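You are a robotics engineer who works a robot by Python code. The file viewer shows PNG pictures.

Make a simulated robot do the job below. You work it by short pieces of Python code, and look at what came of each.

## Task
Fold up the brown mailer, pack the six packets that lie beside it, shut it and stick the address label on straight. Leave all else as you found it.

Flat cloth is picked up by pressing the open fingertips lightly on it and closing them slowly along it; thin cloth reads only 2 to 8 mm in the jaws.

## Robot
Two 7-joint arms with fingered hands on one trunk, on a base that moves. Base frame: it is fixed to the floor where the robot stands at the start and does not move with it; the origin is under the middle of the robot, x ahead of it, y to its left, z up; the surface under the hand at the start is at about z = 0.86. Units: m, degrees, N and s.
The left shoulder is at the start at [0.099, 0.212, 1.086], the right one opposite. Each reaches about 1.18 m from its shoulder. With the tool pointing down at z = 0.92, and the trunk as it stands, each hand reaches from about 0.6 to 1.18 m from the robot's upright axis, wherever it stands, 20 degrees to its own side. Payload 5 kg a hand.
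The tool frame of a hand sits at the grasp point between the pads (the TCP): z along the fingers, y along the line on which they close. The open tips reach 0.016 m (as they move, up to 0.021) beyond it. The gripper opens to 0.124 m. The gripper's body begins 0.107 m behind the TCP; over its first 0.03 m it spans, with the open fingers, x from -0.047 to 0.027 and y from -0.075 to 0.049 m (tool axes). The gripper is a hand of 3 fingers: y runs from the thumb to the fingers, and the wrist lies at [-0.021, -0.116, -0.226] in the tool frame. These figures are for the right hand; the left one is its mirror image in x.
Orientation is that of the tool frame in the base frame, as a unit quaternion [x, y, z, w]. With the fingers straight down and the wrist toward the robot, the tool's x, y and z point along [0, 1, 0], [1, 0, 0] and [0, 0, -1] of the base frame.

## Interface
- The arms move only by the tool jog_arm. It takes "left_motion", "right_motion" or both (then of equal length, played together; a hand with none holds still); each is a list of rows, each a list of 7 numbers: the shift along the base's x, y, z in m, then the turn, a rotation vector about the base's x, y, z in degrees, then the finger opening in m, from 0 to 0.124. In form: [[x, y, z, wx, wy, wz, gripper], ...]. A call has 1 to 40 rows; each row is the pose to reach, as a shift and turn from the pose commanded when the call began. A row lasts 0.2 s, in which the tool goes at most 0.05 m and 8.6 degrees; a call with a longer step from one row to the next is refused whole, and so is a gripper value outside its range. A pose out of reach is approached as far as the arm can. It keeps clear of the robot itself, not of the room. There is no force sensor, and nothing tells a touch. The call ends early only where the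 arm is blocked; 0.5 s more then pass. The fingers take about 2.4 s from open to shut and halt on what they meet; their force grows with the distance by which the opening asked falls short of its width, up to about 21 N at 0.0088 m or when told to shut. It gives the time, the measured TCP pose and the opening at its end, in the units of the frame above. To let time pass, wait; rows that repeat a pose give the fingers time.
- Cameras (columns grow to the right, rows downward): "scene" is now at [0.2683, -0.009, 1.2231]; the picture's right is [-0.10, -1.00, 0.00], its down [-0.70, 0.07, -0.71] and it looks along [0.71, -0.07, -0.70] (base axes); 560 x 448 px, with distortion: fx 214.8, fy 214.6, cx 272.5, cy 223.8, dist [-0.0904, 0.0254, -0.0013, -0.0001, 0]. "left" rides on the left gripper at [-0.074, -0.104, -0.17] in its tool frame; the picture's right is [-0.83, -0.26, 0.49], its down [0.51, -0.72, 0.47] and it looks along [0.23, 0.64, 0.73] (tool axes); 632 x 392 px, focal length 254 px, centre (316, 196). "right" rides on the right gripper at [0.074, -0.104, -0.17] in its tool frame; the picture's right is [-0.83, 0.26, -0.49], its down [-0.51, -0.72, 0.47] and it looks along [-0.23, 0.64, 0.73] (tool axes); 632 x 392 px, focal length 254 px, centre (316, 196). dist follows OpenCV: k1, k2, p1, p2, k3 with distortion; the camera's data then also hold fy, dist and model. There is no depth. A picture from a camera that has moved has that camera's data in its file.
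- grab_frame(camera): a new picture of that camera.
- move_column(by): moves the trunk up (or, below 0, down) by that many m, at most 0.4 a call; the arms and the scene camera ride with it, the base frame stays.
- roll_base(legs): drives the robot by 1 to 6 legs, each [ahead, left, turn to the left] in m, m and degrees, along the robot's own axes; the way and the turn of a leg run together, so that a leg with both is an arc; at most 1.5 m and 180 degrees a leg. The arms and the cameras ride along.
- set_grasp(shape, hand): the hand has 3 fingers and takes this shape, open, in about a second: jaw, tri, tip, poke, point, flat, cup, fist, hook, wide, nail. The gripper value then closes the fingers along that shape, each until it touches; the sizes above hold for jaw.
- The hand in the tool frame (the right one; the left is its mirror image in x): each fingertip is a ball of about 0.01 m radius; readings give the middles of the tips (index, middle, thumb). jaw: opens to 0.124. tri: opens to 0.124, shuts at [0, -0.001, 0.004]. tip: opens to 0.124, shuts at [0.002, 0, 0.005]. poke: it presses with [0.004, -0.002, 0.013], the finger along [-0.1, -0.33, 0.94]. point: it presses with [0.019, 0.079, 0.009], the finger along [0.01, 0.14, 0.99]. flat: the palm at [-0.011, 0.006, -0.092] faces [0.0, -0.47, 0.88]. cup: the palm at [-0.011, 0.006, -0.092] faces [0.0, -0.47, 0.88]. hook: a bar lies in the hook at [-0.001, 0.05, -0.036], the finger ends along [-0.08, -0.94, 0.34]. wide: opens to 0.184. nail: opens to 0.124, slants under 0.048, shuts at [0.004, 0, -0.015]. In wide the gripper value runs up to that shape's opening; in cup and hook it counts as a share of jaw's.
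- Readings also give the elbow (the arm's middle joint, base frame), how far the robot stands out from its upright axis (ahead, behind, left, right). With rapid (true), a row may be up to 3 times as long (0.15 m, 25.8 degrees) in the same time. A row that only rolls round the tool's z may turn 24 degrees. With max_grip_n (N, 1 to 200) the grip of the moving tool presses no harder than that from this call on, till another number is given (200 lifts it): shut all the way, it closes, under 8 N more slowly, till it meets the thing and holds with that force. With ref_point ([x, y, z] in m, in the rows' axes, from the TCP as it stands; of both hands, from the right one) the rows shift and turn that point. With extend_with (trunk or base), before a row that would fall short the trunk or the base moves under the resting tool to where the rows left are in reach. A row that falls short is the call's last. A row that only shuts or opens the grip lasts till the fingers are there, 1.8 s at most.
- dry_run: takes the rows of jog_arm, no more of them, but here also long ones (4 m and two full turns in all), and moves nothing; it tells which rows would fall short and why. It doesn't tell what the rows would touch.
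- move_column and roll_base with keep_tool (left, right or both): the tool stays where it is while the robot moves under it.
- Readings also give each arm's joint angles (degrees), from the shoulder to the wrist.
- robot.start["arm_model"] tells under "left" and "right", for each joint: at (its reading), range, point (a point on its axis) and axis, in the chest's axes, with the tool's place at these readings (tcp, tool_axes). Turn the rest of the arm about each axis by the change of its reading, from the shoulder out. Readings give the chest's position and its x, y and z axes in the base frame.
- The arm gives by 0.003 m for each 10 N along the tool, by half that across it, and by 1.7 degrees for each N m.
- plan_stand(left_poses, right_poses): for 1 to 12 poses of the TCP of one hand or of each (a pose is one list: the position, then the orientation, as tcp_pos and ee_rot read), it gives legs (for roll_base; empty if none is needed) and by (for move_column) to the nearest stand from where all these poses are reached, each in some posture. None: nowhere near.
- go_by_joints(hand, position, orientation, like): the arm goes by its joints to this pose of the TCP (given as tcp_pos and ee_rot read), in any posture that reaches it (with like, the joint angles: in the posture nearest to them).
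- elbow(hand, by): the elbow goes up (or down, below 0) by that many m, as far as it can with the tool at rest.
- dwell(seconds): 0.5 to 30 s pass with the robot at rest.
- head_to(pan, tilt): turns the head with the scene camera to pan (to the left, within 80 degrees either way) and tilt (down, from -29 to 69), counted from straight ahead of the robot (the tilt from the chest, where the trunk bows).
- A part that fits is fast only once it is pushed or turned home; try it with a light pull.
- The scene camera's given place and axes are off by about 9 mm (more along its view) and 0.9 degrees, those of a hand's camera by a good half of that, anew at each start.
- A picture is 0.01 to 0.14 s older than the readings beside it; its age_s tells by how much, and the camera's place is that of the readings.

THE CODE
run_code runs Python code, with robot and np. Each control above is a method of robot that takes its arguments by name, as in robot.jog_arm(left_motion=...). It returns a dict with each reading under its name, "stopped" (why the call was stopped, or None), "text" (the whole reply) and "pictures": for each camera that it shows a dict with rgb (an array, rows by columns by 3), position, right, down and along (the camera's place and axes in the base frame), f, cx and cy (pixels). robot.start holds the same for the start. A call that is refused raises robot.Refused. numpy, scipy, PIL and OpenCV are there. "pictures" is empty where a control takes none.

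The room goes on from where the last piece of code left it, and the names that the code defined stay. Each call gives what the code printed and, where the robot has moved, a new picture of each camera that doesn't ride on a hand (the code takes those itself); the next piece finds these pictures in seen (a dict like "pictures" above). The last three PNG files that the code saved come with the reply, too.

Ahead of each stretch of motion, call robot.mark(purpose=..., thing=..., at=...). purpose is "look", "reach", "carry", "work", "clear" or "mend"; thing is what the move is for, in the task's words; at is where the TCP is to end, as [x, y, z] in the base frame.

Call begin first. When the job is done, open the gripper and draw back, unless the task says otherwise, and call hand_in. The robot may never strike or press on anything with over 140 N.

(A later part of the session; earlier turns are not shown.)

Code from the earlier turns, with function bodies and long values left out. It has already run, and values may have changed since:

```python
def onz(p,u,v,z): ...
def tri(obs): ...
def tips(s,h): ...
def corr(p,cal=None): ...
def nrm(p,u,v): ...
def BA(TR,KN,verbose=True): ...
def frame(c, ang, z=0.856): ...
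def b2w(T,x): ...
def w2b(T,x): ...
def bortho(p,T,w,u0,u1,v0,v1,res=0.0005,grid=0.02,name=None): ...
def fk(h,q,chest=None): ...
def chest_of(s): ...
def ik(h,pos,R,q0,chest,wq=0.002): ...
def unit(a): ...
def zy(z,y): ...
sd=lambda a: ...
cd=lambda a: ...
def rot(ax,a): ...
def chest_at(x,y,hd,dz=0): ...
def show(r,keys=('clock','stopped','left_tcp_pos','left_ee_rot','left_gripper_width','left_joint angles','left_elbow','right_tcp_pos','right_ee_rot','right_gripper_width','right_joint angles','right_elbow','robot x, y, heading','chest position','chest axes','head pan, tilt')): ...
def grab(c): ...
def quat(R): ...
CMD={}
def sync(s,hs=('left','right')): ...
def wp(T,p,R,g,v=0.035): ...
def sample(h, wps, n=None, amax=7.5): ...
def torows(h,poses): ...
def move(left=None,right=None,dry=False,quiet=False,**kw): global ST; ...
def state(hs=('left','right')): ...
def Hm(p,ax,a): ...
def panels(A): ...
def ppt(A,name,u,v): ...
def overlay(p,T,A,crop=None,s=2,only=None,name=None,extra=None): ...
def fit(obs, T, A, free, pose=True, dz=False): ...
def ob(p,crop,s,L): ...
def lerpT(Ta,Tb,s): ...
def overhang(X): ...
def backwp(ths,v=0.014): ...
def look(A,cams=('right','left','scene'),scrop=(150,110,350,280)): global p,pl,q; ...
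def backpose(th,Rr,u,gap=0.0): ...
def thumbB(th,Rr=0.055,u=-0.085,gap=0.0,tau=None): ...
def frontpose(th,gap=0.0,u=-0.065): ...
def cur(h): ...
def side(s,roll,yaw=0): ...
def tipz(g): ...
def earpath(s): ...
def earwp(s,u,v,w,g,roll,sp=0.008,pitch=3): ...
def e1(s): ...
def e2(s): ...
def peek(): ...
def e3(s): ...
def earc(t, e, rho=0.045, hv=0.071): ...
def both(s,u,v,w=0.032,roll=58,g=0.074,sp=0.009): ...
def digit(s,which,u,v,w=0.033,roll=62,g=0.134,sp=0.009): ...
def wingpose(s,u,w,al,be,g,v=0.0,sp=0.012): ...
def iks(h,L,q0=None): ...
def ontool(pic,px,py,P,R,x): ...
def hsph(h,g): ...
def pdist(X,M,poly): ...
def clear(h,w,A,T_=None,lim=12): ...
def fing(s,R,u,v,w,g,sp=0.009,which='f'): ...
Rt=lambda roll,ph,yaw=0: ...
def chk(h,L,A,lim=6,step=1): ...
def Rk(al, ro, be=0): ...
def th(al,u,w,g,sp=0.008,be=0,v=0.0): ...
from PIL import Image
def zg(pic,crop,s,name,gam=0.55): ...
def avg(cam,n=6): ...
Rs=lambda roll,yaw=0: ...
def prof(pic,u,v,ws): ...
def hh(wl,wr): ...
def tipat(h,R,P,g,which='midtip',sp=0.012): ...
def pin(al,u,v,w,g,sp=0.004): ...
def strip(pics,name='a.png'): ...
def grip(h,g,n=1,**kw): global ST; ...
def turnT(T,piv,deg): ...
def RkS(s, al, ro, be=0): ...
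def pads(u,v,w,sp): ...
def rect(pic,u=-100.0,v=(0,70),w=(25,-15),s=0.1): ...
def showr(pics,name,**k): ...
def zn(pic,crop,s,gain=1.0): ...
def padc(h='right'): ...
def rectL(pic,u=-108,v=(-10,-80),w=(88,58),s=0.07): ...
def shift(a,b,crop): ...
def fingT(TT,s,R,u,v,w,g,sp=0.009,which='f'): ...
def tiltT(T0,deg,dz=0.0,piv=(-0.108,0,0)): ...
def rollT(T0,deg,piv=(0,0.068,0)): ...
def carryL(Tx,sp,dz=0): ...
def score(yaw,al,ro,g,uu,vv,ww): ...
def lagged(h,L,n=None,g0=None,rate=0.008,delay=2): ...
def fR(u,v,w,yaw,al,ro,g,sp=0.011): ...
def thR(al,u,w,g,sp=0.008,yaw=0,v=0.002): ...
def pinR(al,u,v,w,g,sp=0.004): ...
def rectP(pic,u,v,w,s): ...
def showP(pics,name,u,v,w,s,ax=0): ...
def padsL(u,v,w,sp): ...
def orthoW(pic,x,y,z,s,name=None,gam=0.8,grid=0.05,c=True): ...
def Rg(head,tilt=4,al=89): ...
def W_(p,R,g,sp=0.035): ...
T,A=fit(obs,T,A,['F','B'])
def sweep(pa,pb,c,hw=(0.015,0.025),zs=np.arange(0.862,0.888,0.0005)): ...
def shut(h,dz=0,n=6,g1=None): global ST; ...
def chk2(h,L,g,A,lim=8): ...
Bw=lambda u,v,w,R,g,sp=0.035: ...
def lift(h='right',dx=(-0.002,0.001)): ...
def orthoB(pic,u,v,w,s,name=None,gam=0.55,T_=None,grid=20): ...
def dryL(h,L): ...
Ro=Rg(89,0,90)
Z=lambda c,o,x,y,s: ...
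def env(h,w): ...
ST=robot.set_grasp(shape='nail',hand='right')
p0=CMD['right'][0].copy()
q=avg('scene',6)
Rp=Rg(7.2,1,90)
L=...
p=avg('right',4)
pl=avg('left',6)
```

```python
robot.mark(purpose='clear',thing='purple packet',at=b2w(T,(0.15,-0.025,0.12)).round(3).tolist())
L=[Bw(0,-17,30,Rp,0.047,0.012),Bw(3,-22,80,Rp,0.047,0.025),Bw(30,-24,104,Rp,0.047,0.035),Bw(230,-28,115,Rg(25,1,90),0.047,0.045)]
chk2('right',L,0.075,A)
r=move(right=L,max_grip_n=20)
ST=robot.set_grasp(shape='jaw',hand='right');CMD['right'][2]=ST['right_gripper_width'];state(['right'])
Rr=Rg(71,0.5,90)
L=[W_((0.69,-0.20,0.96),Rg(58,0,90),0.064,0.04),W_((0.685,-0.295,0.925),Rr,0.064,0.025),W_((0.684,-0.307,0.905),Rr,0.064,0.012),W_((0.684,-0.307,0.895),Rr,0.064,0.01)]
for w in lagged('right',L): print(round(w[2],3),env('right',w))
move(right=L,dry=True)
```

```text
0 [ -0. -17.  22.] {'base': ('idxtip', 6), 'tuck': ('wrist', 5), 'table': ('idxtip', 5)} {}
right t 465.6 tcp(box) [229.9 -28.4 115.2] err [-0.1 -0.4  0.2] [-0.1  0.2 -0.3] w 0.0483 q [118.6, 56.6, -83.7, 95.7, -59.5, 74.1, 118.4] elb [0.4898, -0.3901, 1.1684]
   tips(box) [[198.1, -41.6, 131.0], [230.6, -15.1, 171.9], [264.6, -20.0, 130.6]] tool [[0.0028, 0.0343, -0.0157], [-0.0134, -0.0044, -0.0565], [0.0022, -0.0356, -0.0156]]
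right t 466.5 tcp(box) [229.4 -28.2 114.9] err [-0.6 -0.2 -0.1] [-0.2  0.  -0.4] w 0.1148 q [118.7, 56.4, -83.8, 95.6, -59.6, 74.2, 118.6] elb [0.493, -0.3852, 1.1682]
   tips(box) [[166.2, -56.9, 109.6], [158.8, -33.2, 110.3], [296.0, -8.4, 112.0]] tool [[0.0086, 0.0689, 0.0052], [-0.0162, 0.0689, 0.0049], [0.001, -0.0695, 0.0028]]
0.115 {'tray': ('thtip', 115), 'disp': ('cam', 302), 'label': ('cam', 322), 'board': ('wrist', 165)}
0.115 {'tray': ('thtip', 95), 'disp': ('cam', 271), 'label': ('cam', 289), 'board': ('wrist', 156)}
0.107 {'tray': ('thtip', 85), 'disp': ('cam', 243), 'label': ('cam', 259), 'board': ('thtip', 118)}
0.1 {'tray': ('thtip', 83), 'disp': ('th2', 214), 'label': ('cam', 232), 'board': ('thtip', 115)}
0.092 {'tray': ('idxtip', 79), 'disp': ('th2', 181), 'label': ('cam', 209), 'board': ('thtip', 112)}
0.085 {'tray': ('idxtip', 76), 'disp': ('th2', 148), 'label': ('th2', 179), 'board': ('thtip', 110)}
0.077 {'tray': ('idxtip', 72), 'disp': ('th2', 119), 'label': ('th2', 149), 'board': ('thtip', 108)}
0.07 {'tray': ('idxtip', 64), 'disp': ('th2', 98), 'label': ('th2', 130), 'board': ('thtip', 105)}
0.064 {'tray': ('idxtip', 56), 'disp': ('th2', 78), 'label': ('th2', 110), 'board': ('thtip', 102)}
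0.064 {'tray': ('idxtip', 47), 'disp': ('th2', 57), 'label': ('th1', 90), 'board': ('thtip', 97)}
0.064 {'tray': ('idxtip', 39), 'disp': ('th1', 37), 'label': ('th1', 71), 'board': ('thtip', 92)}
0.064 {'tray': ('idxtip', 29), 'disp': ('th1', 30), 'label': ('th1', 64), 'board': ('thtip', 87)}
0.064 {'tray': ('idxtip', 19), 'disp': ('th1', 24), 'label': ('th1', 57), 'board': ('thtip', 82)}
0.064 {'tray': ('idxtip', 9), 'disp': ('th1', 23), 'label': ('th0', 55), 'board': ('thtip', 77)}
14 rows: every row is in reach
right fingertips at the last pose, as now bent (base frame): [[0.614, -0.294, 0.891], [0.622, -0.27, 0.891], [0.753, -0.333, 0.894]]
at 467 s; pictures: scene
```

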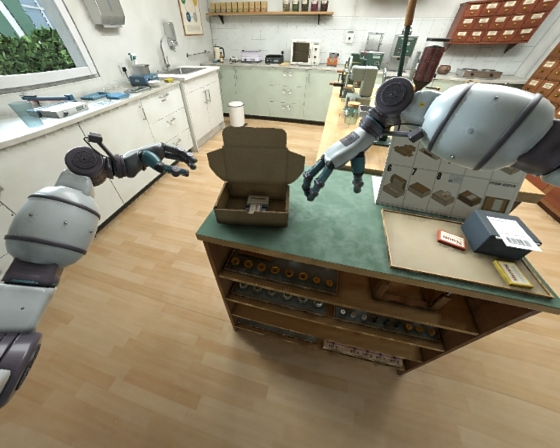

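```python
robot.mark(purpose='reach',thing='red packet',at=[0.684,-0.309,0.881])
r=move(right=L);print(ST['right_tcp_pos'],tips(ST,'right').round(4))
p=avg('right',6);pl=avg('left',6)
orthoW(p,(0.52,0.76),(-0.52,-0.24),0.876,0.00025,'a.png',grid=0.01)
Image.fromarray(p['rgb'].astype('uint8')).resize((1264,784),Image.BICUBIC).save('b.png')
zg(pl,(290,230,460,392),6,'c.png',0.55)
```

```text
right t 471.1 tcp(box) [592.9 -87.8  36.4] err [ 1.  -0.5  0.9] [ 0.1 -0.3 -0.2] w 0.0636 q [112.8, 73.8, -86.2, 82.7, -64.2, 110.3, 50.0] elb [0.3902, -0.4947, 1.1548]
   tips(box) [[582.4, -128.0, 30.9], [560.2, -118.4, 30.8], [611.0, -48.6, 32.4]] tool [[0.0086, 0.0407, 0.0053], [-0.0156, 0.042, 0.0055], [-0.0012, -0.0431, 0.0042]]
[0.6836, -0.3081, 0.8959] [[ 0.6424 -0.3028  0.8904]
 [ 0.6491 -0.2795  0.8903]
 [ 0.7247 -0.3211  0.8919]]
at 471 s; pictures: scene, a.png, b.png, c.png
```

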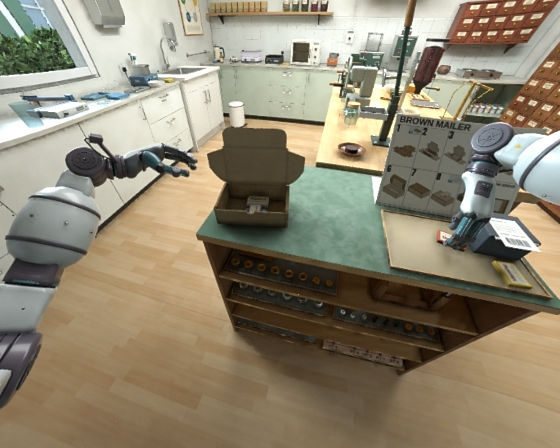

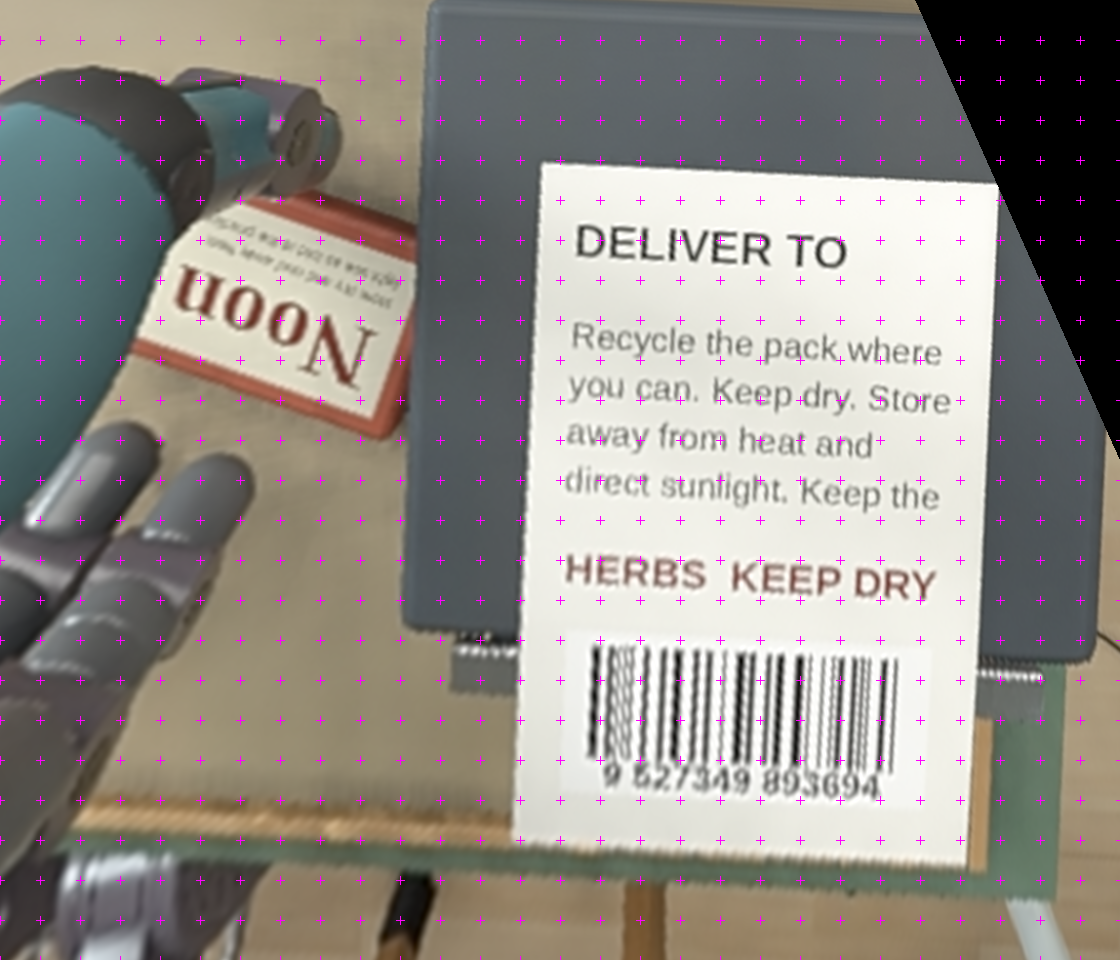

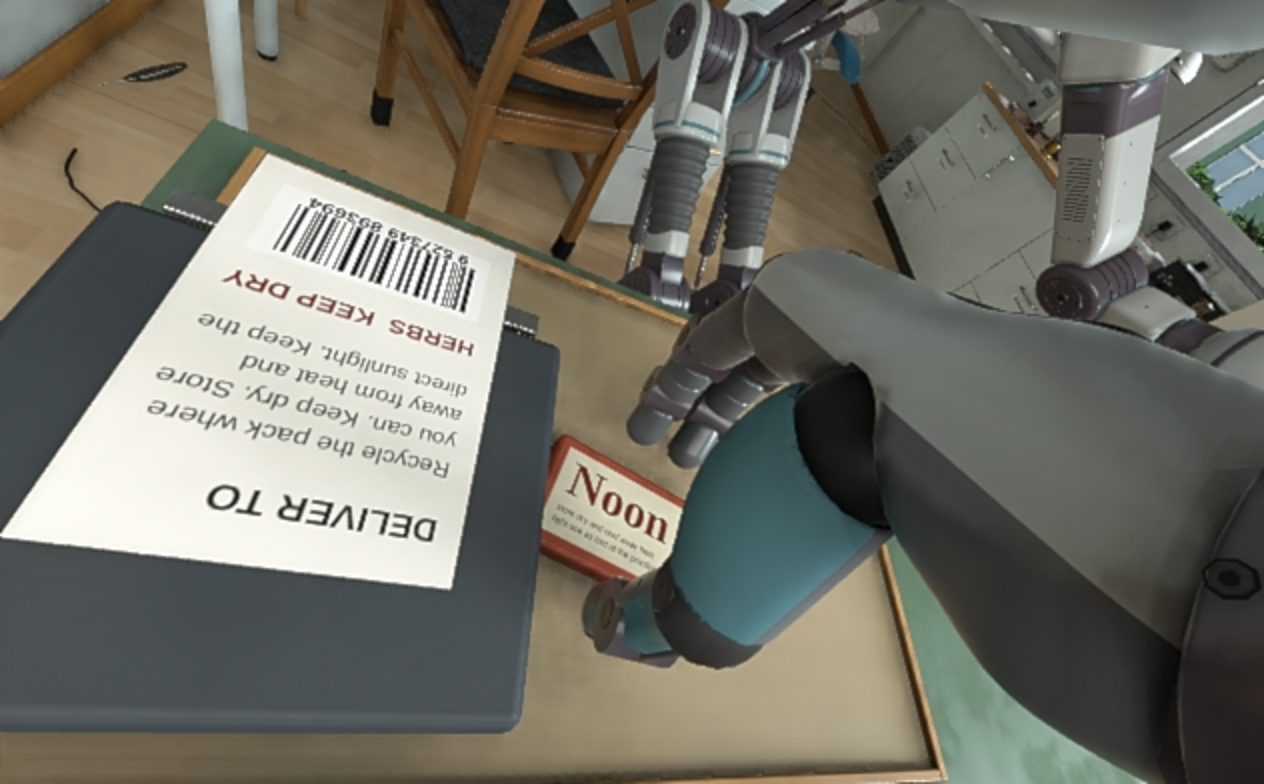

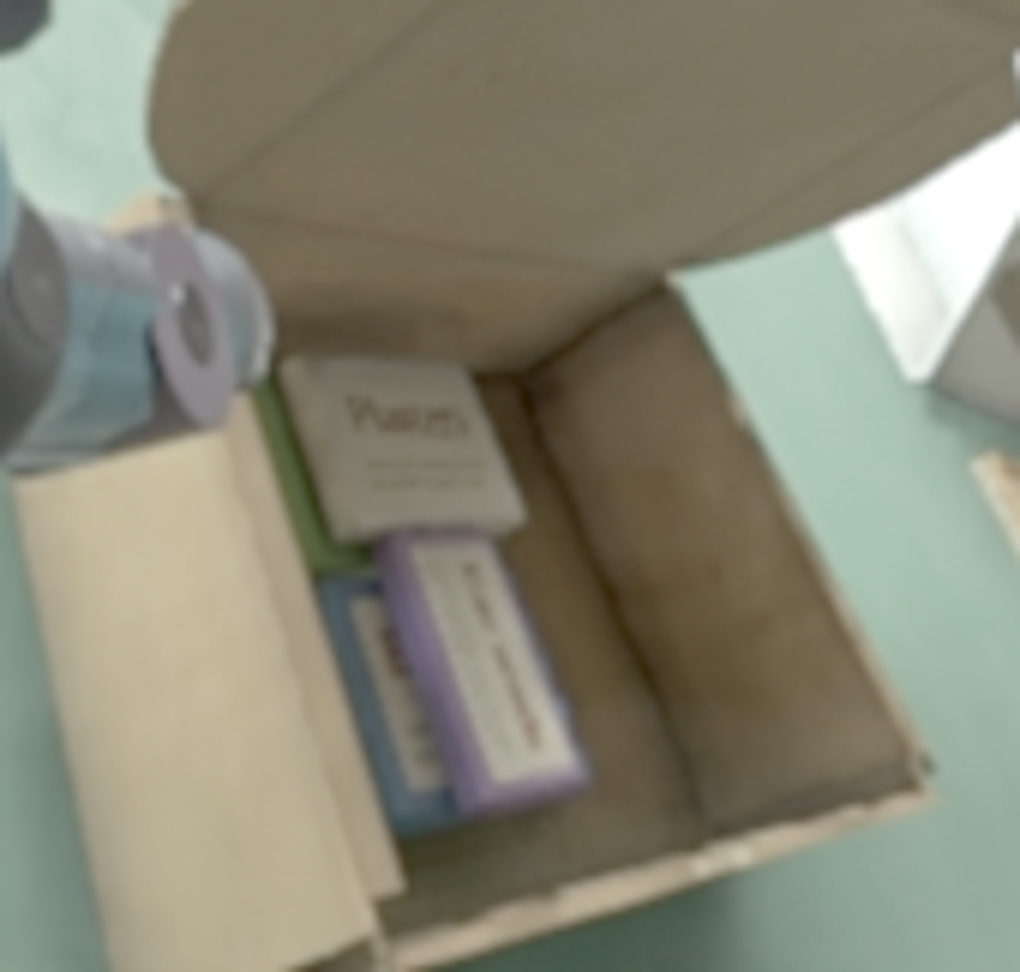

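```python
p_lab0=p
r=move(right=[W_((0.6838,-0.3085,0.8808),Rr,0.064,0.007)]);print(ST['right_tcp_pos'],tips(ST,'right').round(4))
p_lab1=avg('right',6)
r=shut('right',0,5)
p=avg('right',3);zg(p,(250,160,390,370),5,'a.png',0.8)
if ST['right_gripper_width']>0.044:
    robot.mark(purpose='carry',thing='red packet',at=b2w(T,(0,0.005,0.041)).round(3).tolist())
    r=lift(dx=(0.001,0.006))
    p=avg('right',3);zg(p,(250,160,390,370),5,'b.png',0.8)
```

```text
right t 472.2 tcp(box) [595.4 -87.7  22. ] err [ 2.1 -0.1  0.7] [ 0.  -0.2 -0.2] w 0.0635 q [111.6, 73.6, -86.4, 82.4, -64.6, 109.3, 49.2] elb [0.3922, -0.4941, 1.1525]
   tips(box) [[585.0, -128.0, 16.6], [562.7, -118.3, 16.5], [613.5, -48.6, 17.9]] tool [[0.0086, 0.0407, 0.0053], [-0.0156, 0.042, 0.0055], [-0.0012, -0.0431, 0.0042]]
[0.684, -0.3106, 0.8815] [[ 0.6428 -0.3053  0.8761]
 [ 0.6495 -0.282   0.876 ]
 [ 0.7251 -0.3236  0.8774]]
right t 473.0 tcp(box) [594.5 -88.6  23.2] err [ 1.2 -1.   1.9] [ 0.  -0.2 -0.2] w 0.0519 q [111.6, 73.7, -86.4, 82.5, -64.5, 109.2, 49.3] elb [0.3922, -0.4941, 1.1525]
   tips(box) [[585.9, -123.5, 18.0], [564.9, -111.8, 18.1], [610.9, -55.8, 19.4]] tool [[0.0079, 0.0351, 0.0051], [-0.0161, 0.034, 0.0051], [0.0001, -0.0367, 0.0039]]
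[0.683, -0.3098, 0.8827] [[0.6473, -0.3057, 0.8775], [0.6562, -0.2834, 0.8776], [0.7176, -0.322, 0.8789]]
right t 474.0 tcp(box) [589.5 -85.5  49.6] err [2.1 0.4 0.3] [ 0.2 -0.2 -0.2] w 0.0466 q [113.0, 73.7, -84.9, 83.2, -63.9, 111.3, 51.2] elb [0.3934, -0.4933, 1.1604]
   tips(box) [[583.0, -118.0, 44.7], [560.6, -105.9, 44.5], [605.4, -54.0, 45.7]] tool [[0.0087, 0.0321, 0.0047], [-0.0168, 0.0312, 0.0051], [0.0002, -0.0352, 0.0041]]
at 474 s; pictures: scene, a.png, b.png
```

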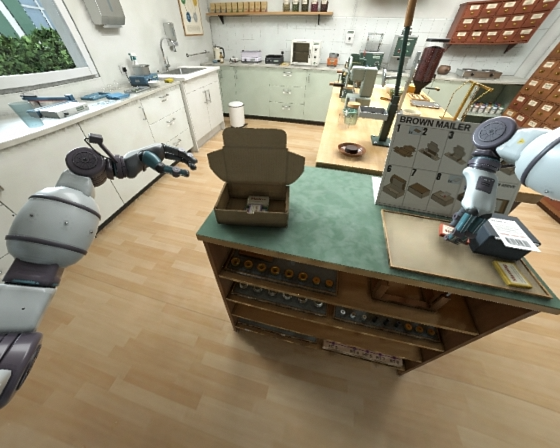

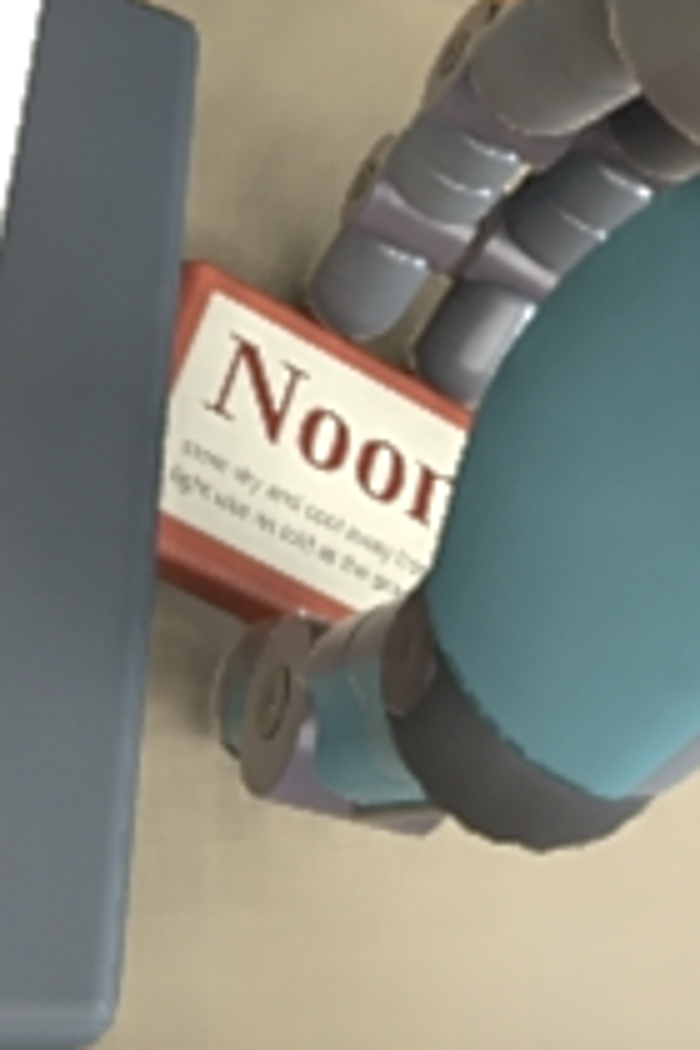

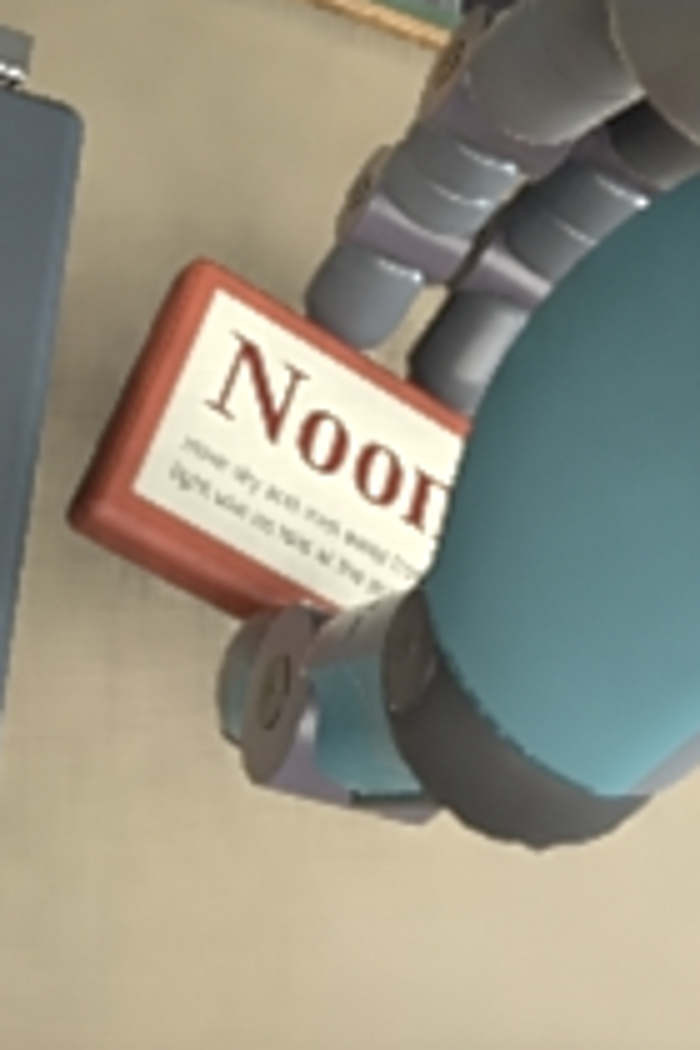

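```python
Rp=Rg(7.2,5,90)
L=[W_((0.686,-0.27,0.935),Rg(68,0.5,90),0,0.025),W_((0.69,-0.12,0.965),Rg(45,1,90),0,0.035),Bw(160,-12,115,Rg(15,4,90),0,0.035),Bw(30,-2,110,Rp,0,0.03),Bw(1,2,88,Rp,0,0.018),Bw(-1,4,56,Rp,0,0.015),Bw(-1,4,42.5,Rp,0,0.007)]
chk2('right',L,0.05,A)
r=move(right=L)
p=avg('right',4);zg(p,(200,160,390,370),4,'a.png',0.6)
pl=avg('left',6);zg(pl,(290,230,460,392),6,'b.png',0.5)
orthoB(p,(-70.,80.),(-80.,80.),35,0.2,'c.png')
```

```text
23 [-1.  4. 42.] {'tuck': ('wrist', 6)} {}
right t 479.2 tcp(box) [ 0.6  3.7 42.5] err [ 1.6 -0.3 -0. ] [-0.2 -0.2 -0.1] w 0.0466 q [118.5, 36.4, -91.7, 92.3, -79.5, 51.5, 150.1] elb [0.5593, -0.2374, 1.1578]
   tips(box) [[-31.5, -4.5, 37.0], [-30.6, 20.9, 38.7], [36.7, 5.4, 39.0]] tool [[0.0087, 0.0321, 0.0047], [-0.0168, 0.0312, 0.0051], [-0.0015, -0.0361, 0.0038]]
at 479 s; pictures: scene, a.png, b.png, c.png
```

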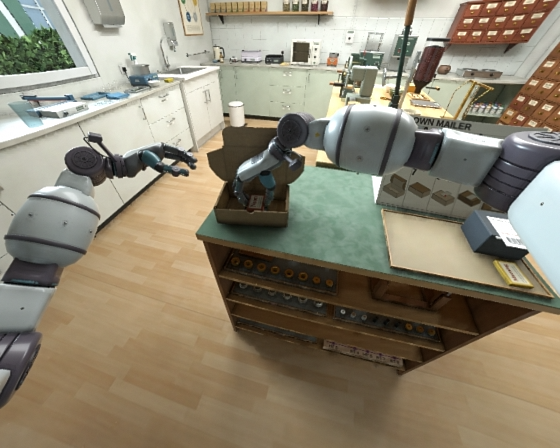

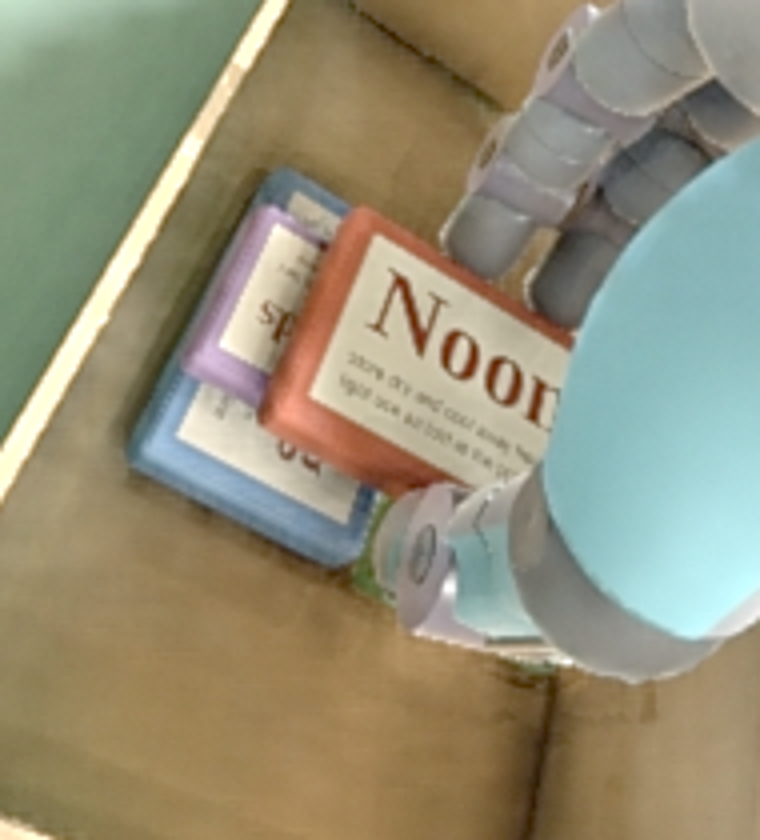

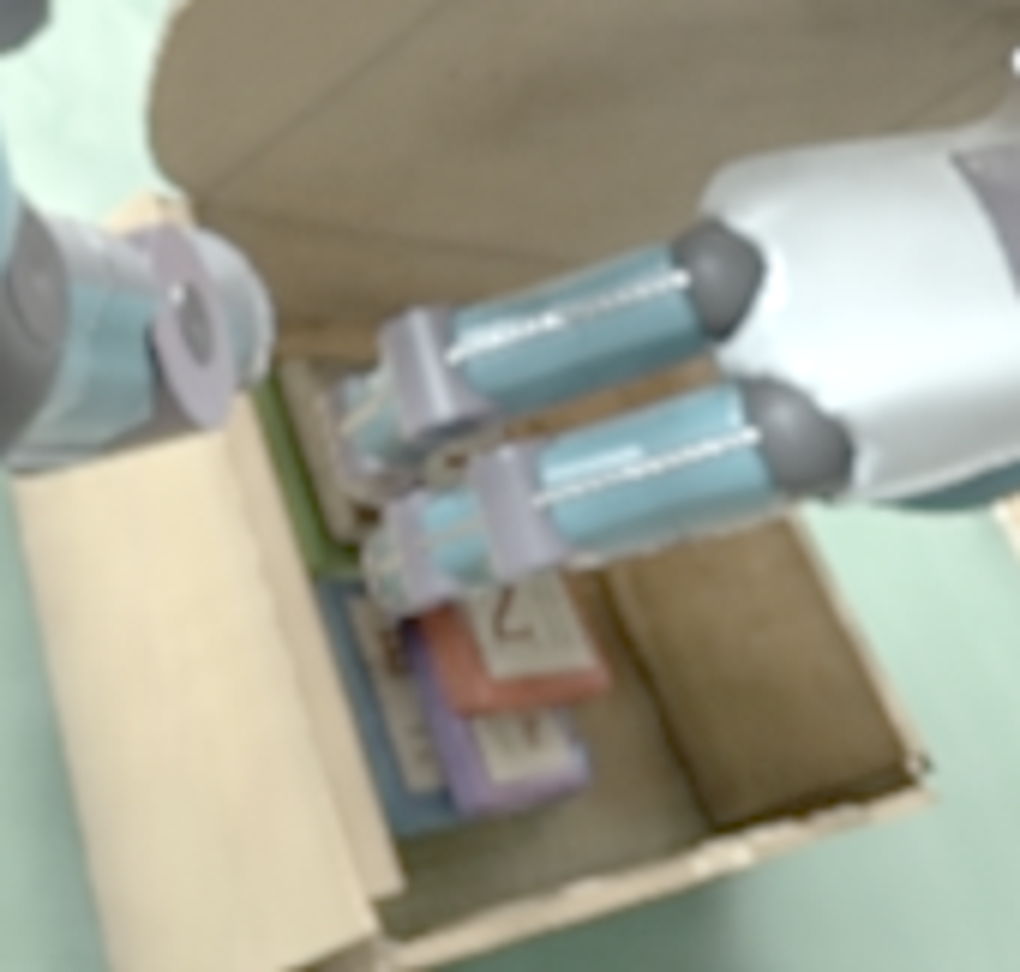

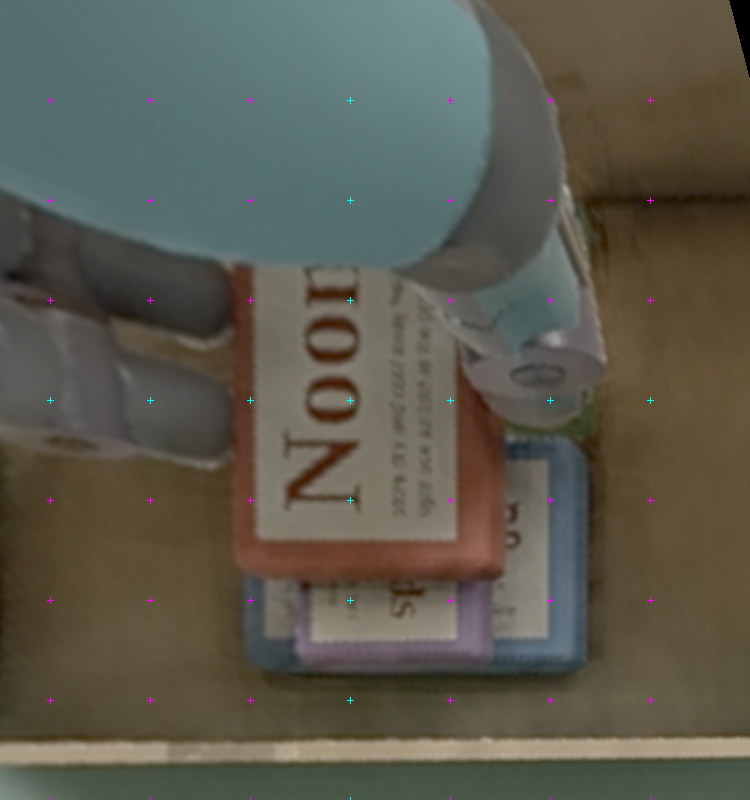

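```python
robot.mark(purpose='clear',thing='red packet',at=b2w(T,(0,0.004,0.0425)).round(3).tolist())
r=grip('right',0.063)
p=avg('right',4);orthoB(p,(-70.,80.),(-80.,80.),35,0.2,'c.png')
q=avg('scene',10);zg(q,(455,200,560,300),10,'a.png',0.8)
Image.fromarray(p_lab1['rgb'].astype('uint8')).resize((1264,784),Image.BICUBIC).save('b.png')
```

```text
right t 480.7 tcp(box) [ 0.2  3.7 42.3] err [ 1.2 -0.3 -0.2] [-0.1 -0.1 -0.1] w 0.0627 q [118.5, 36.4, -91.7, 92.3, -79.5, 51.5, 150.1] elb [0.5593, -0.2374, 1.1578]
   tips(box) [[-40.3, -4.8, 36.5], [-41.1, 19.8, 38.5], [43.4, 3.6, 38.1]] tool [[0.009, 0.0405, 0.005], [-0.0157, 0.0413, 0.0051], [0.0003, -0.0432, 0.0042]]
at 481 s; pictures: scene, c.png, a.png, b.png
```

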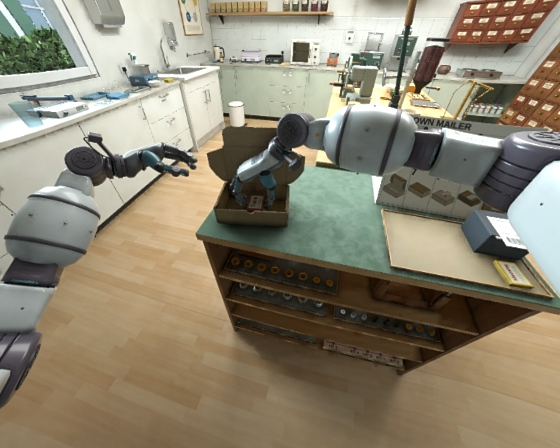

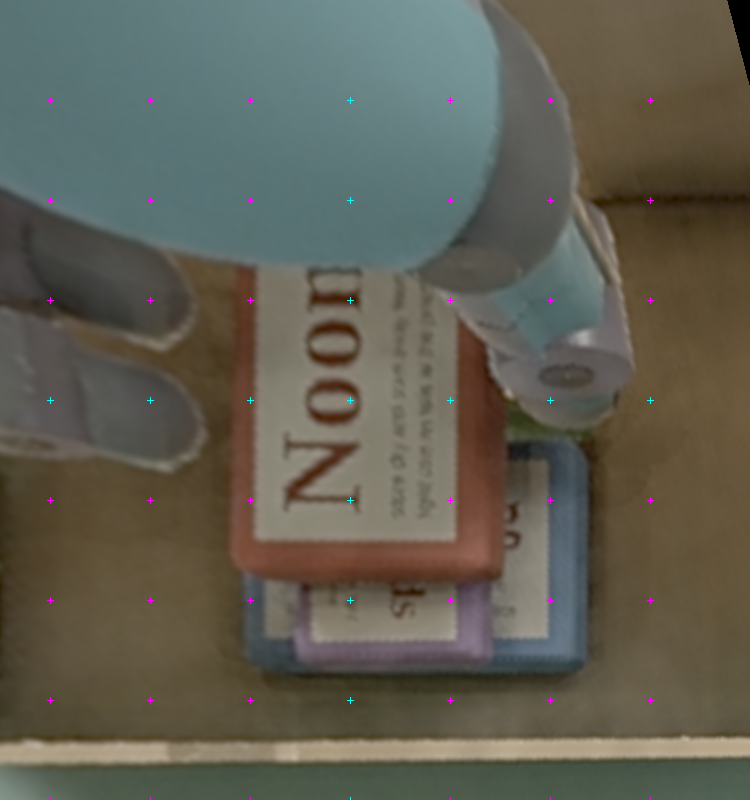

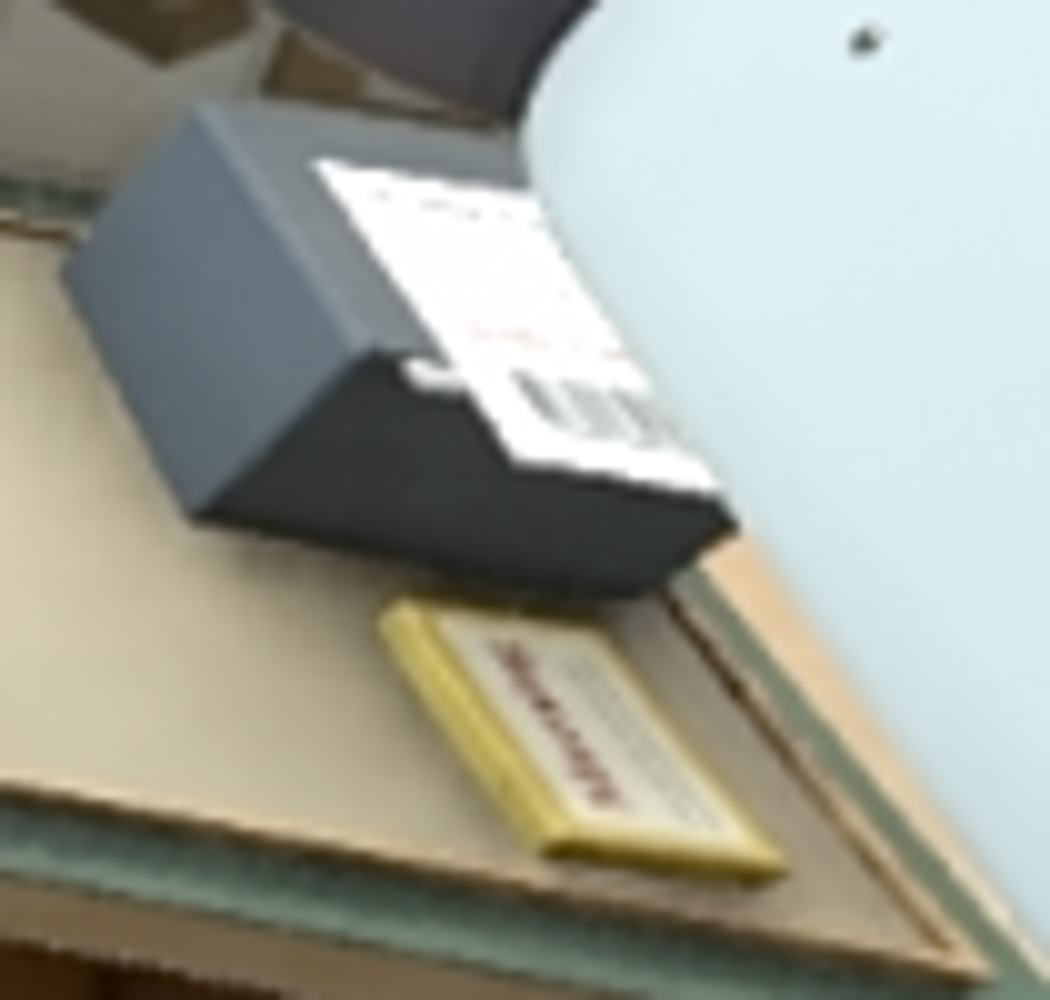

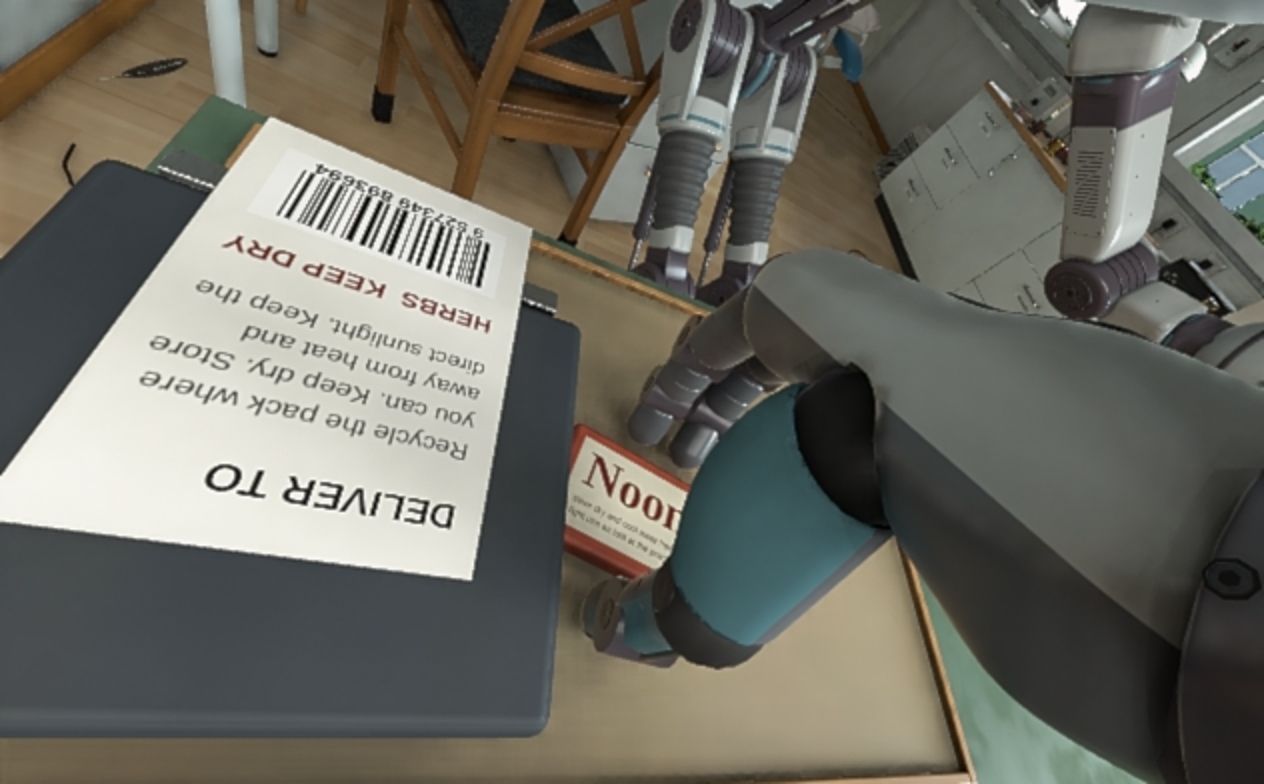

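```python
q_lab=q;cq=corr(q);c0=corr(p_lab0);c1=corr(p_lab1)
LAB={}
for n,a,b,c in (('labBL',(453,589),(473,579),(313,160)),('labFL',(515,254),(533,229),(512,460)),('labFR',(266,153),(270,117),(724,495)),('dispFL',(562,347),(582,325),(375,348)),('dispBL',(522,728),(552,733),(200,103))):
    X,e=tri([Z(c0,(0,0),*a,2),Z(c1,(0,0),*b,2),Z(cq,(455,200),*c,10)]);LAB[n]=X;print(n,X.round(4),e)
for n,c in (('yFL',(553,838)),('yFR',(782,858)),('yBL',(405,597)),('yBR',(600,620))): print(n,onz(*Z(cq,(455,200),*c,10),0.876).round(4))
for n,c in (('rimFR',(955,947)),('rimR',(670,592)),('rimF',(0,783))): print(n,onz(*Z(cq,(455,200),*c,10),0.868).round(4))
print(onz(*Z(cq,(455,200),195,520,10),0.864).round(4))
Ry=Rg(0,1,90)
L=[Bw(0,2,60,Rp,0.063,0.015),Bw(4,-3,92,Rp,0.063,0.025),Bw(30,-10,112,Rg(7,4,90),0.063,0.035),Bw(160,-55,118,Rg(4,2,90),0.063,0.047),
   W_((0.575,-0.30,0.975),Ry,0.063,0.047),W_((0.568,-0.41,0.945),Ry,0.063,0.035),W_((0.570,-0.428,0.92),Ry,0.063,0.02),W_((0.572,-0.430,0.90),Ry,0.063,0.012)]
chk2('right',L,0.063,A,lim=15);move(right=L,dry=True);iks('right',L[-4:])
```

```text
labBL [ 0.7313 -0.387   0.9413] [array([ 0.7, -1.4]), array([-1.9,  0.1]), array([-0.3, -0.2])]
labFL [ 0.6167 -0.3819  0.9394] [array([ 1.1, -1.2]), array([-1.7,  0.2]), array([-0.4, -0.1])]
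labFR [ 0.6205 -0.4518  0.9395] [array([10.1, 11.9]), array([ 8.1, 13.8]), array([ 9.1, -0.2])]
dispFL [ 0.652  -0.3638  0.9408] [array([-0.2, -2.4]), array([-2.2, -0.7]), array([-1.2, -0.4])]
dispBL [ 0.7585 -0.3677  0.9388] [array([-0.2, -2.8]), array([-4.3, -2.7]), array([-0.8, -0.7])]
yFL [ 0.5503 -0.4034  0.876 ]
yFR [ 0.556 -0.456  0.876]
yBL [ 0.626  -0.4062  0.876 ]
yBR [ 0.6286 -0.4564  0.876 ]
rimFR [ 0.5441 -0.4893  0.868 ]
rimR [ 0.6518 -0.4924  0.868 ]
rimF [ 0.5459 -0.2749  0.868 ]
[ 0.656  -0.3715  0.864 ]
0 [-0.  2. 57.] {'tuck': ('wrist', 11)} {}
22 [ 700. -214.   40.] {} {'tray': ('idxtip', 14)}
23 rows: every row is in reach
right fingertips at the last pose, as now bent (base frame): [[0.564, -0.39, 0.895], [0.588, -0.39, 0.896], [0.572, -0.474, 0.897]]
[124. 101. -89. 111. -56.  76. 114.] 0.0 0.0 elb [ 0.19 -0.59  1.18] wrist(box) [ 655. -187.  297.]
[124. 106. -92. 102. -55.  81. 100.] 0.0 0.0 elb [ 0.15 -0.6   1.17] wrist(box) [ 764. -208.  267.]
[123. 106. -95.  99. -54.  80.  97.] 0.0 0.0 elb [ 0.15 -0.6   1.17] wrist(box) [ 782. -208.  242.]
[122. 105. -97.  99. -54.  78.  95.] 0.0 0.0 elb [ 0.15 -0.6   1.17] wrist(box) [ 784. -206.  222.]
at 481 s; pictures: scene
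```

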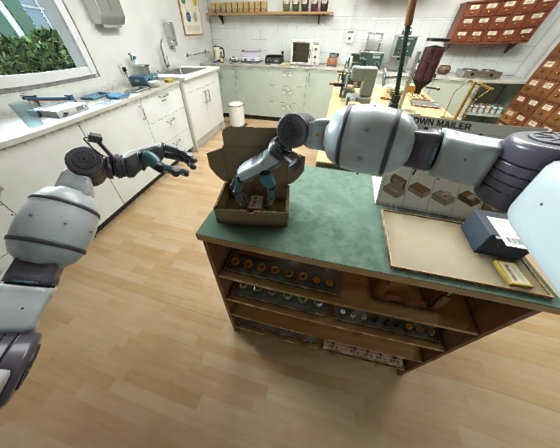

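```python
Ry=Rg(-1,1,90)
L=L[:4]+[W_((0.575,-0.30,0.975),Ry,0.063,0.047),W_((0.568,-0.41,0.945),Ry,0.063,0.035),W_((0.572,-0.427,0.92),Ry,0.063,0.02),W_((0.575,-0.4285,0.897),Ry,0.063,0.012)]
robot.mark(purpose='reach',thing='yellow packet',at=[0.578,-0.430,0.881])
r=move(right=L);print(ST['right_tcp_pos'],tips(ST,'right').round(4))
p=avg('right',6);pl=avg('left',6)
orthoW(p,(0.52,0.68),(-0.52,-0.34),0.876,0.0002,'a.png',grid=0.01)
Image.fromarray(p['rgb'].astype('uint8')).resize((1264,784),Image.BICUBIC).save('b.png')
zg(pl,(290,230,460,392),6,'c.png',0.55)
```

```text
right t 485.7 tcp(box) [ 701.1 -209.5   37.2] err [ 2.5  1.2 -0.3] [-0.3 -0.1 -0. ] w 0.063 q [118.8, 104.7, -95.5, 97.7, -53.4, 76.1, 94.4] elb [0.155, -0.5917, 1.1825]
   tips(box) [[659.7, -212.5, 32.0], [662.5, -188.0, 32.2], [743.8, -216.0, 33.1]] tool [[0.009, 0.0405, 0.005], [-0.0157, 0.0413, 0.0051], [0.0003, -0.0432, 0.0042]]
[0.5765, -0.4308, 0.8967] [[ 0.5683 -0.3902  0.8915]
 [ 0.593  -0.3898  0.8917]
 [ 0.5755 -0.474   0.8926]]
at 486 s; pictures: scene, a.png, b.png, c.png
```

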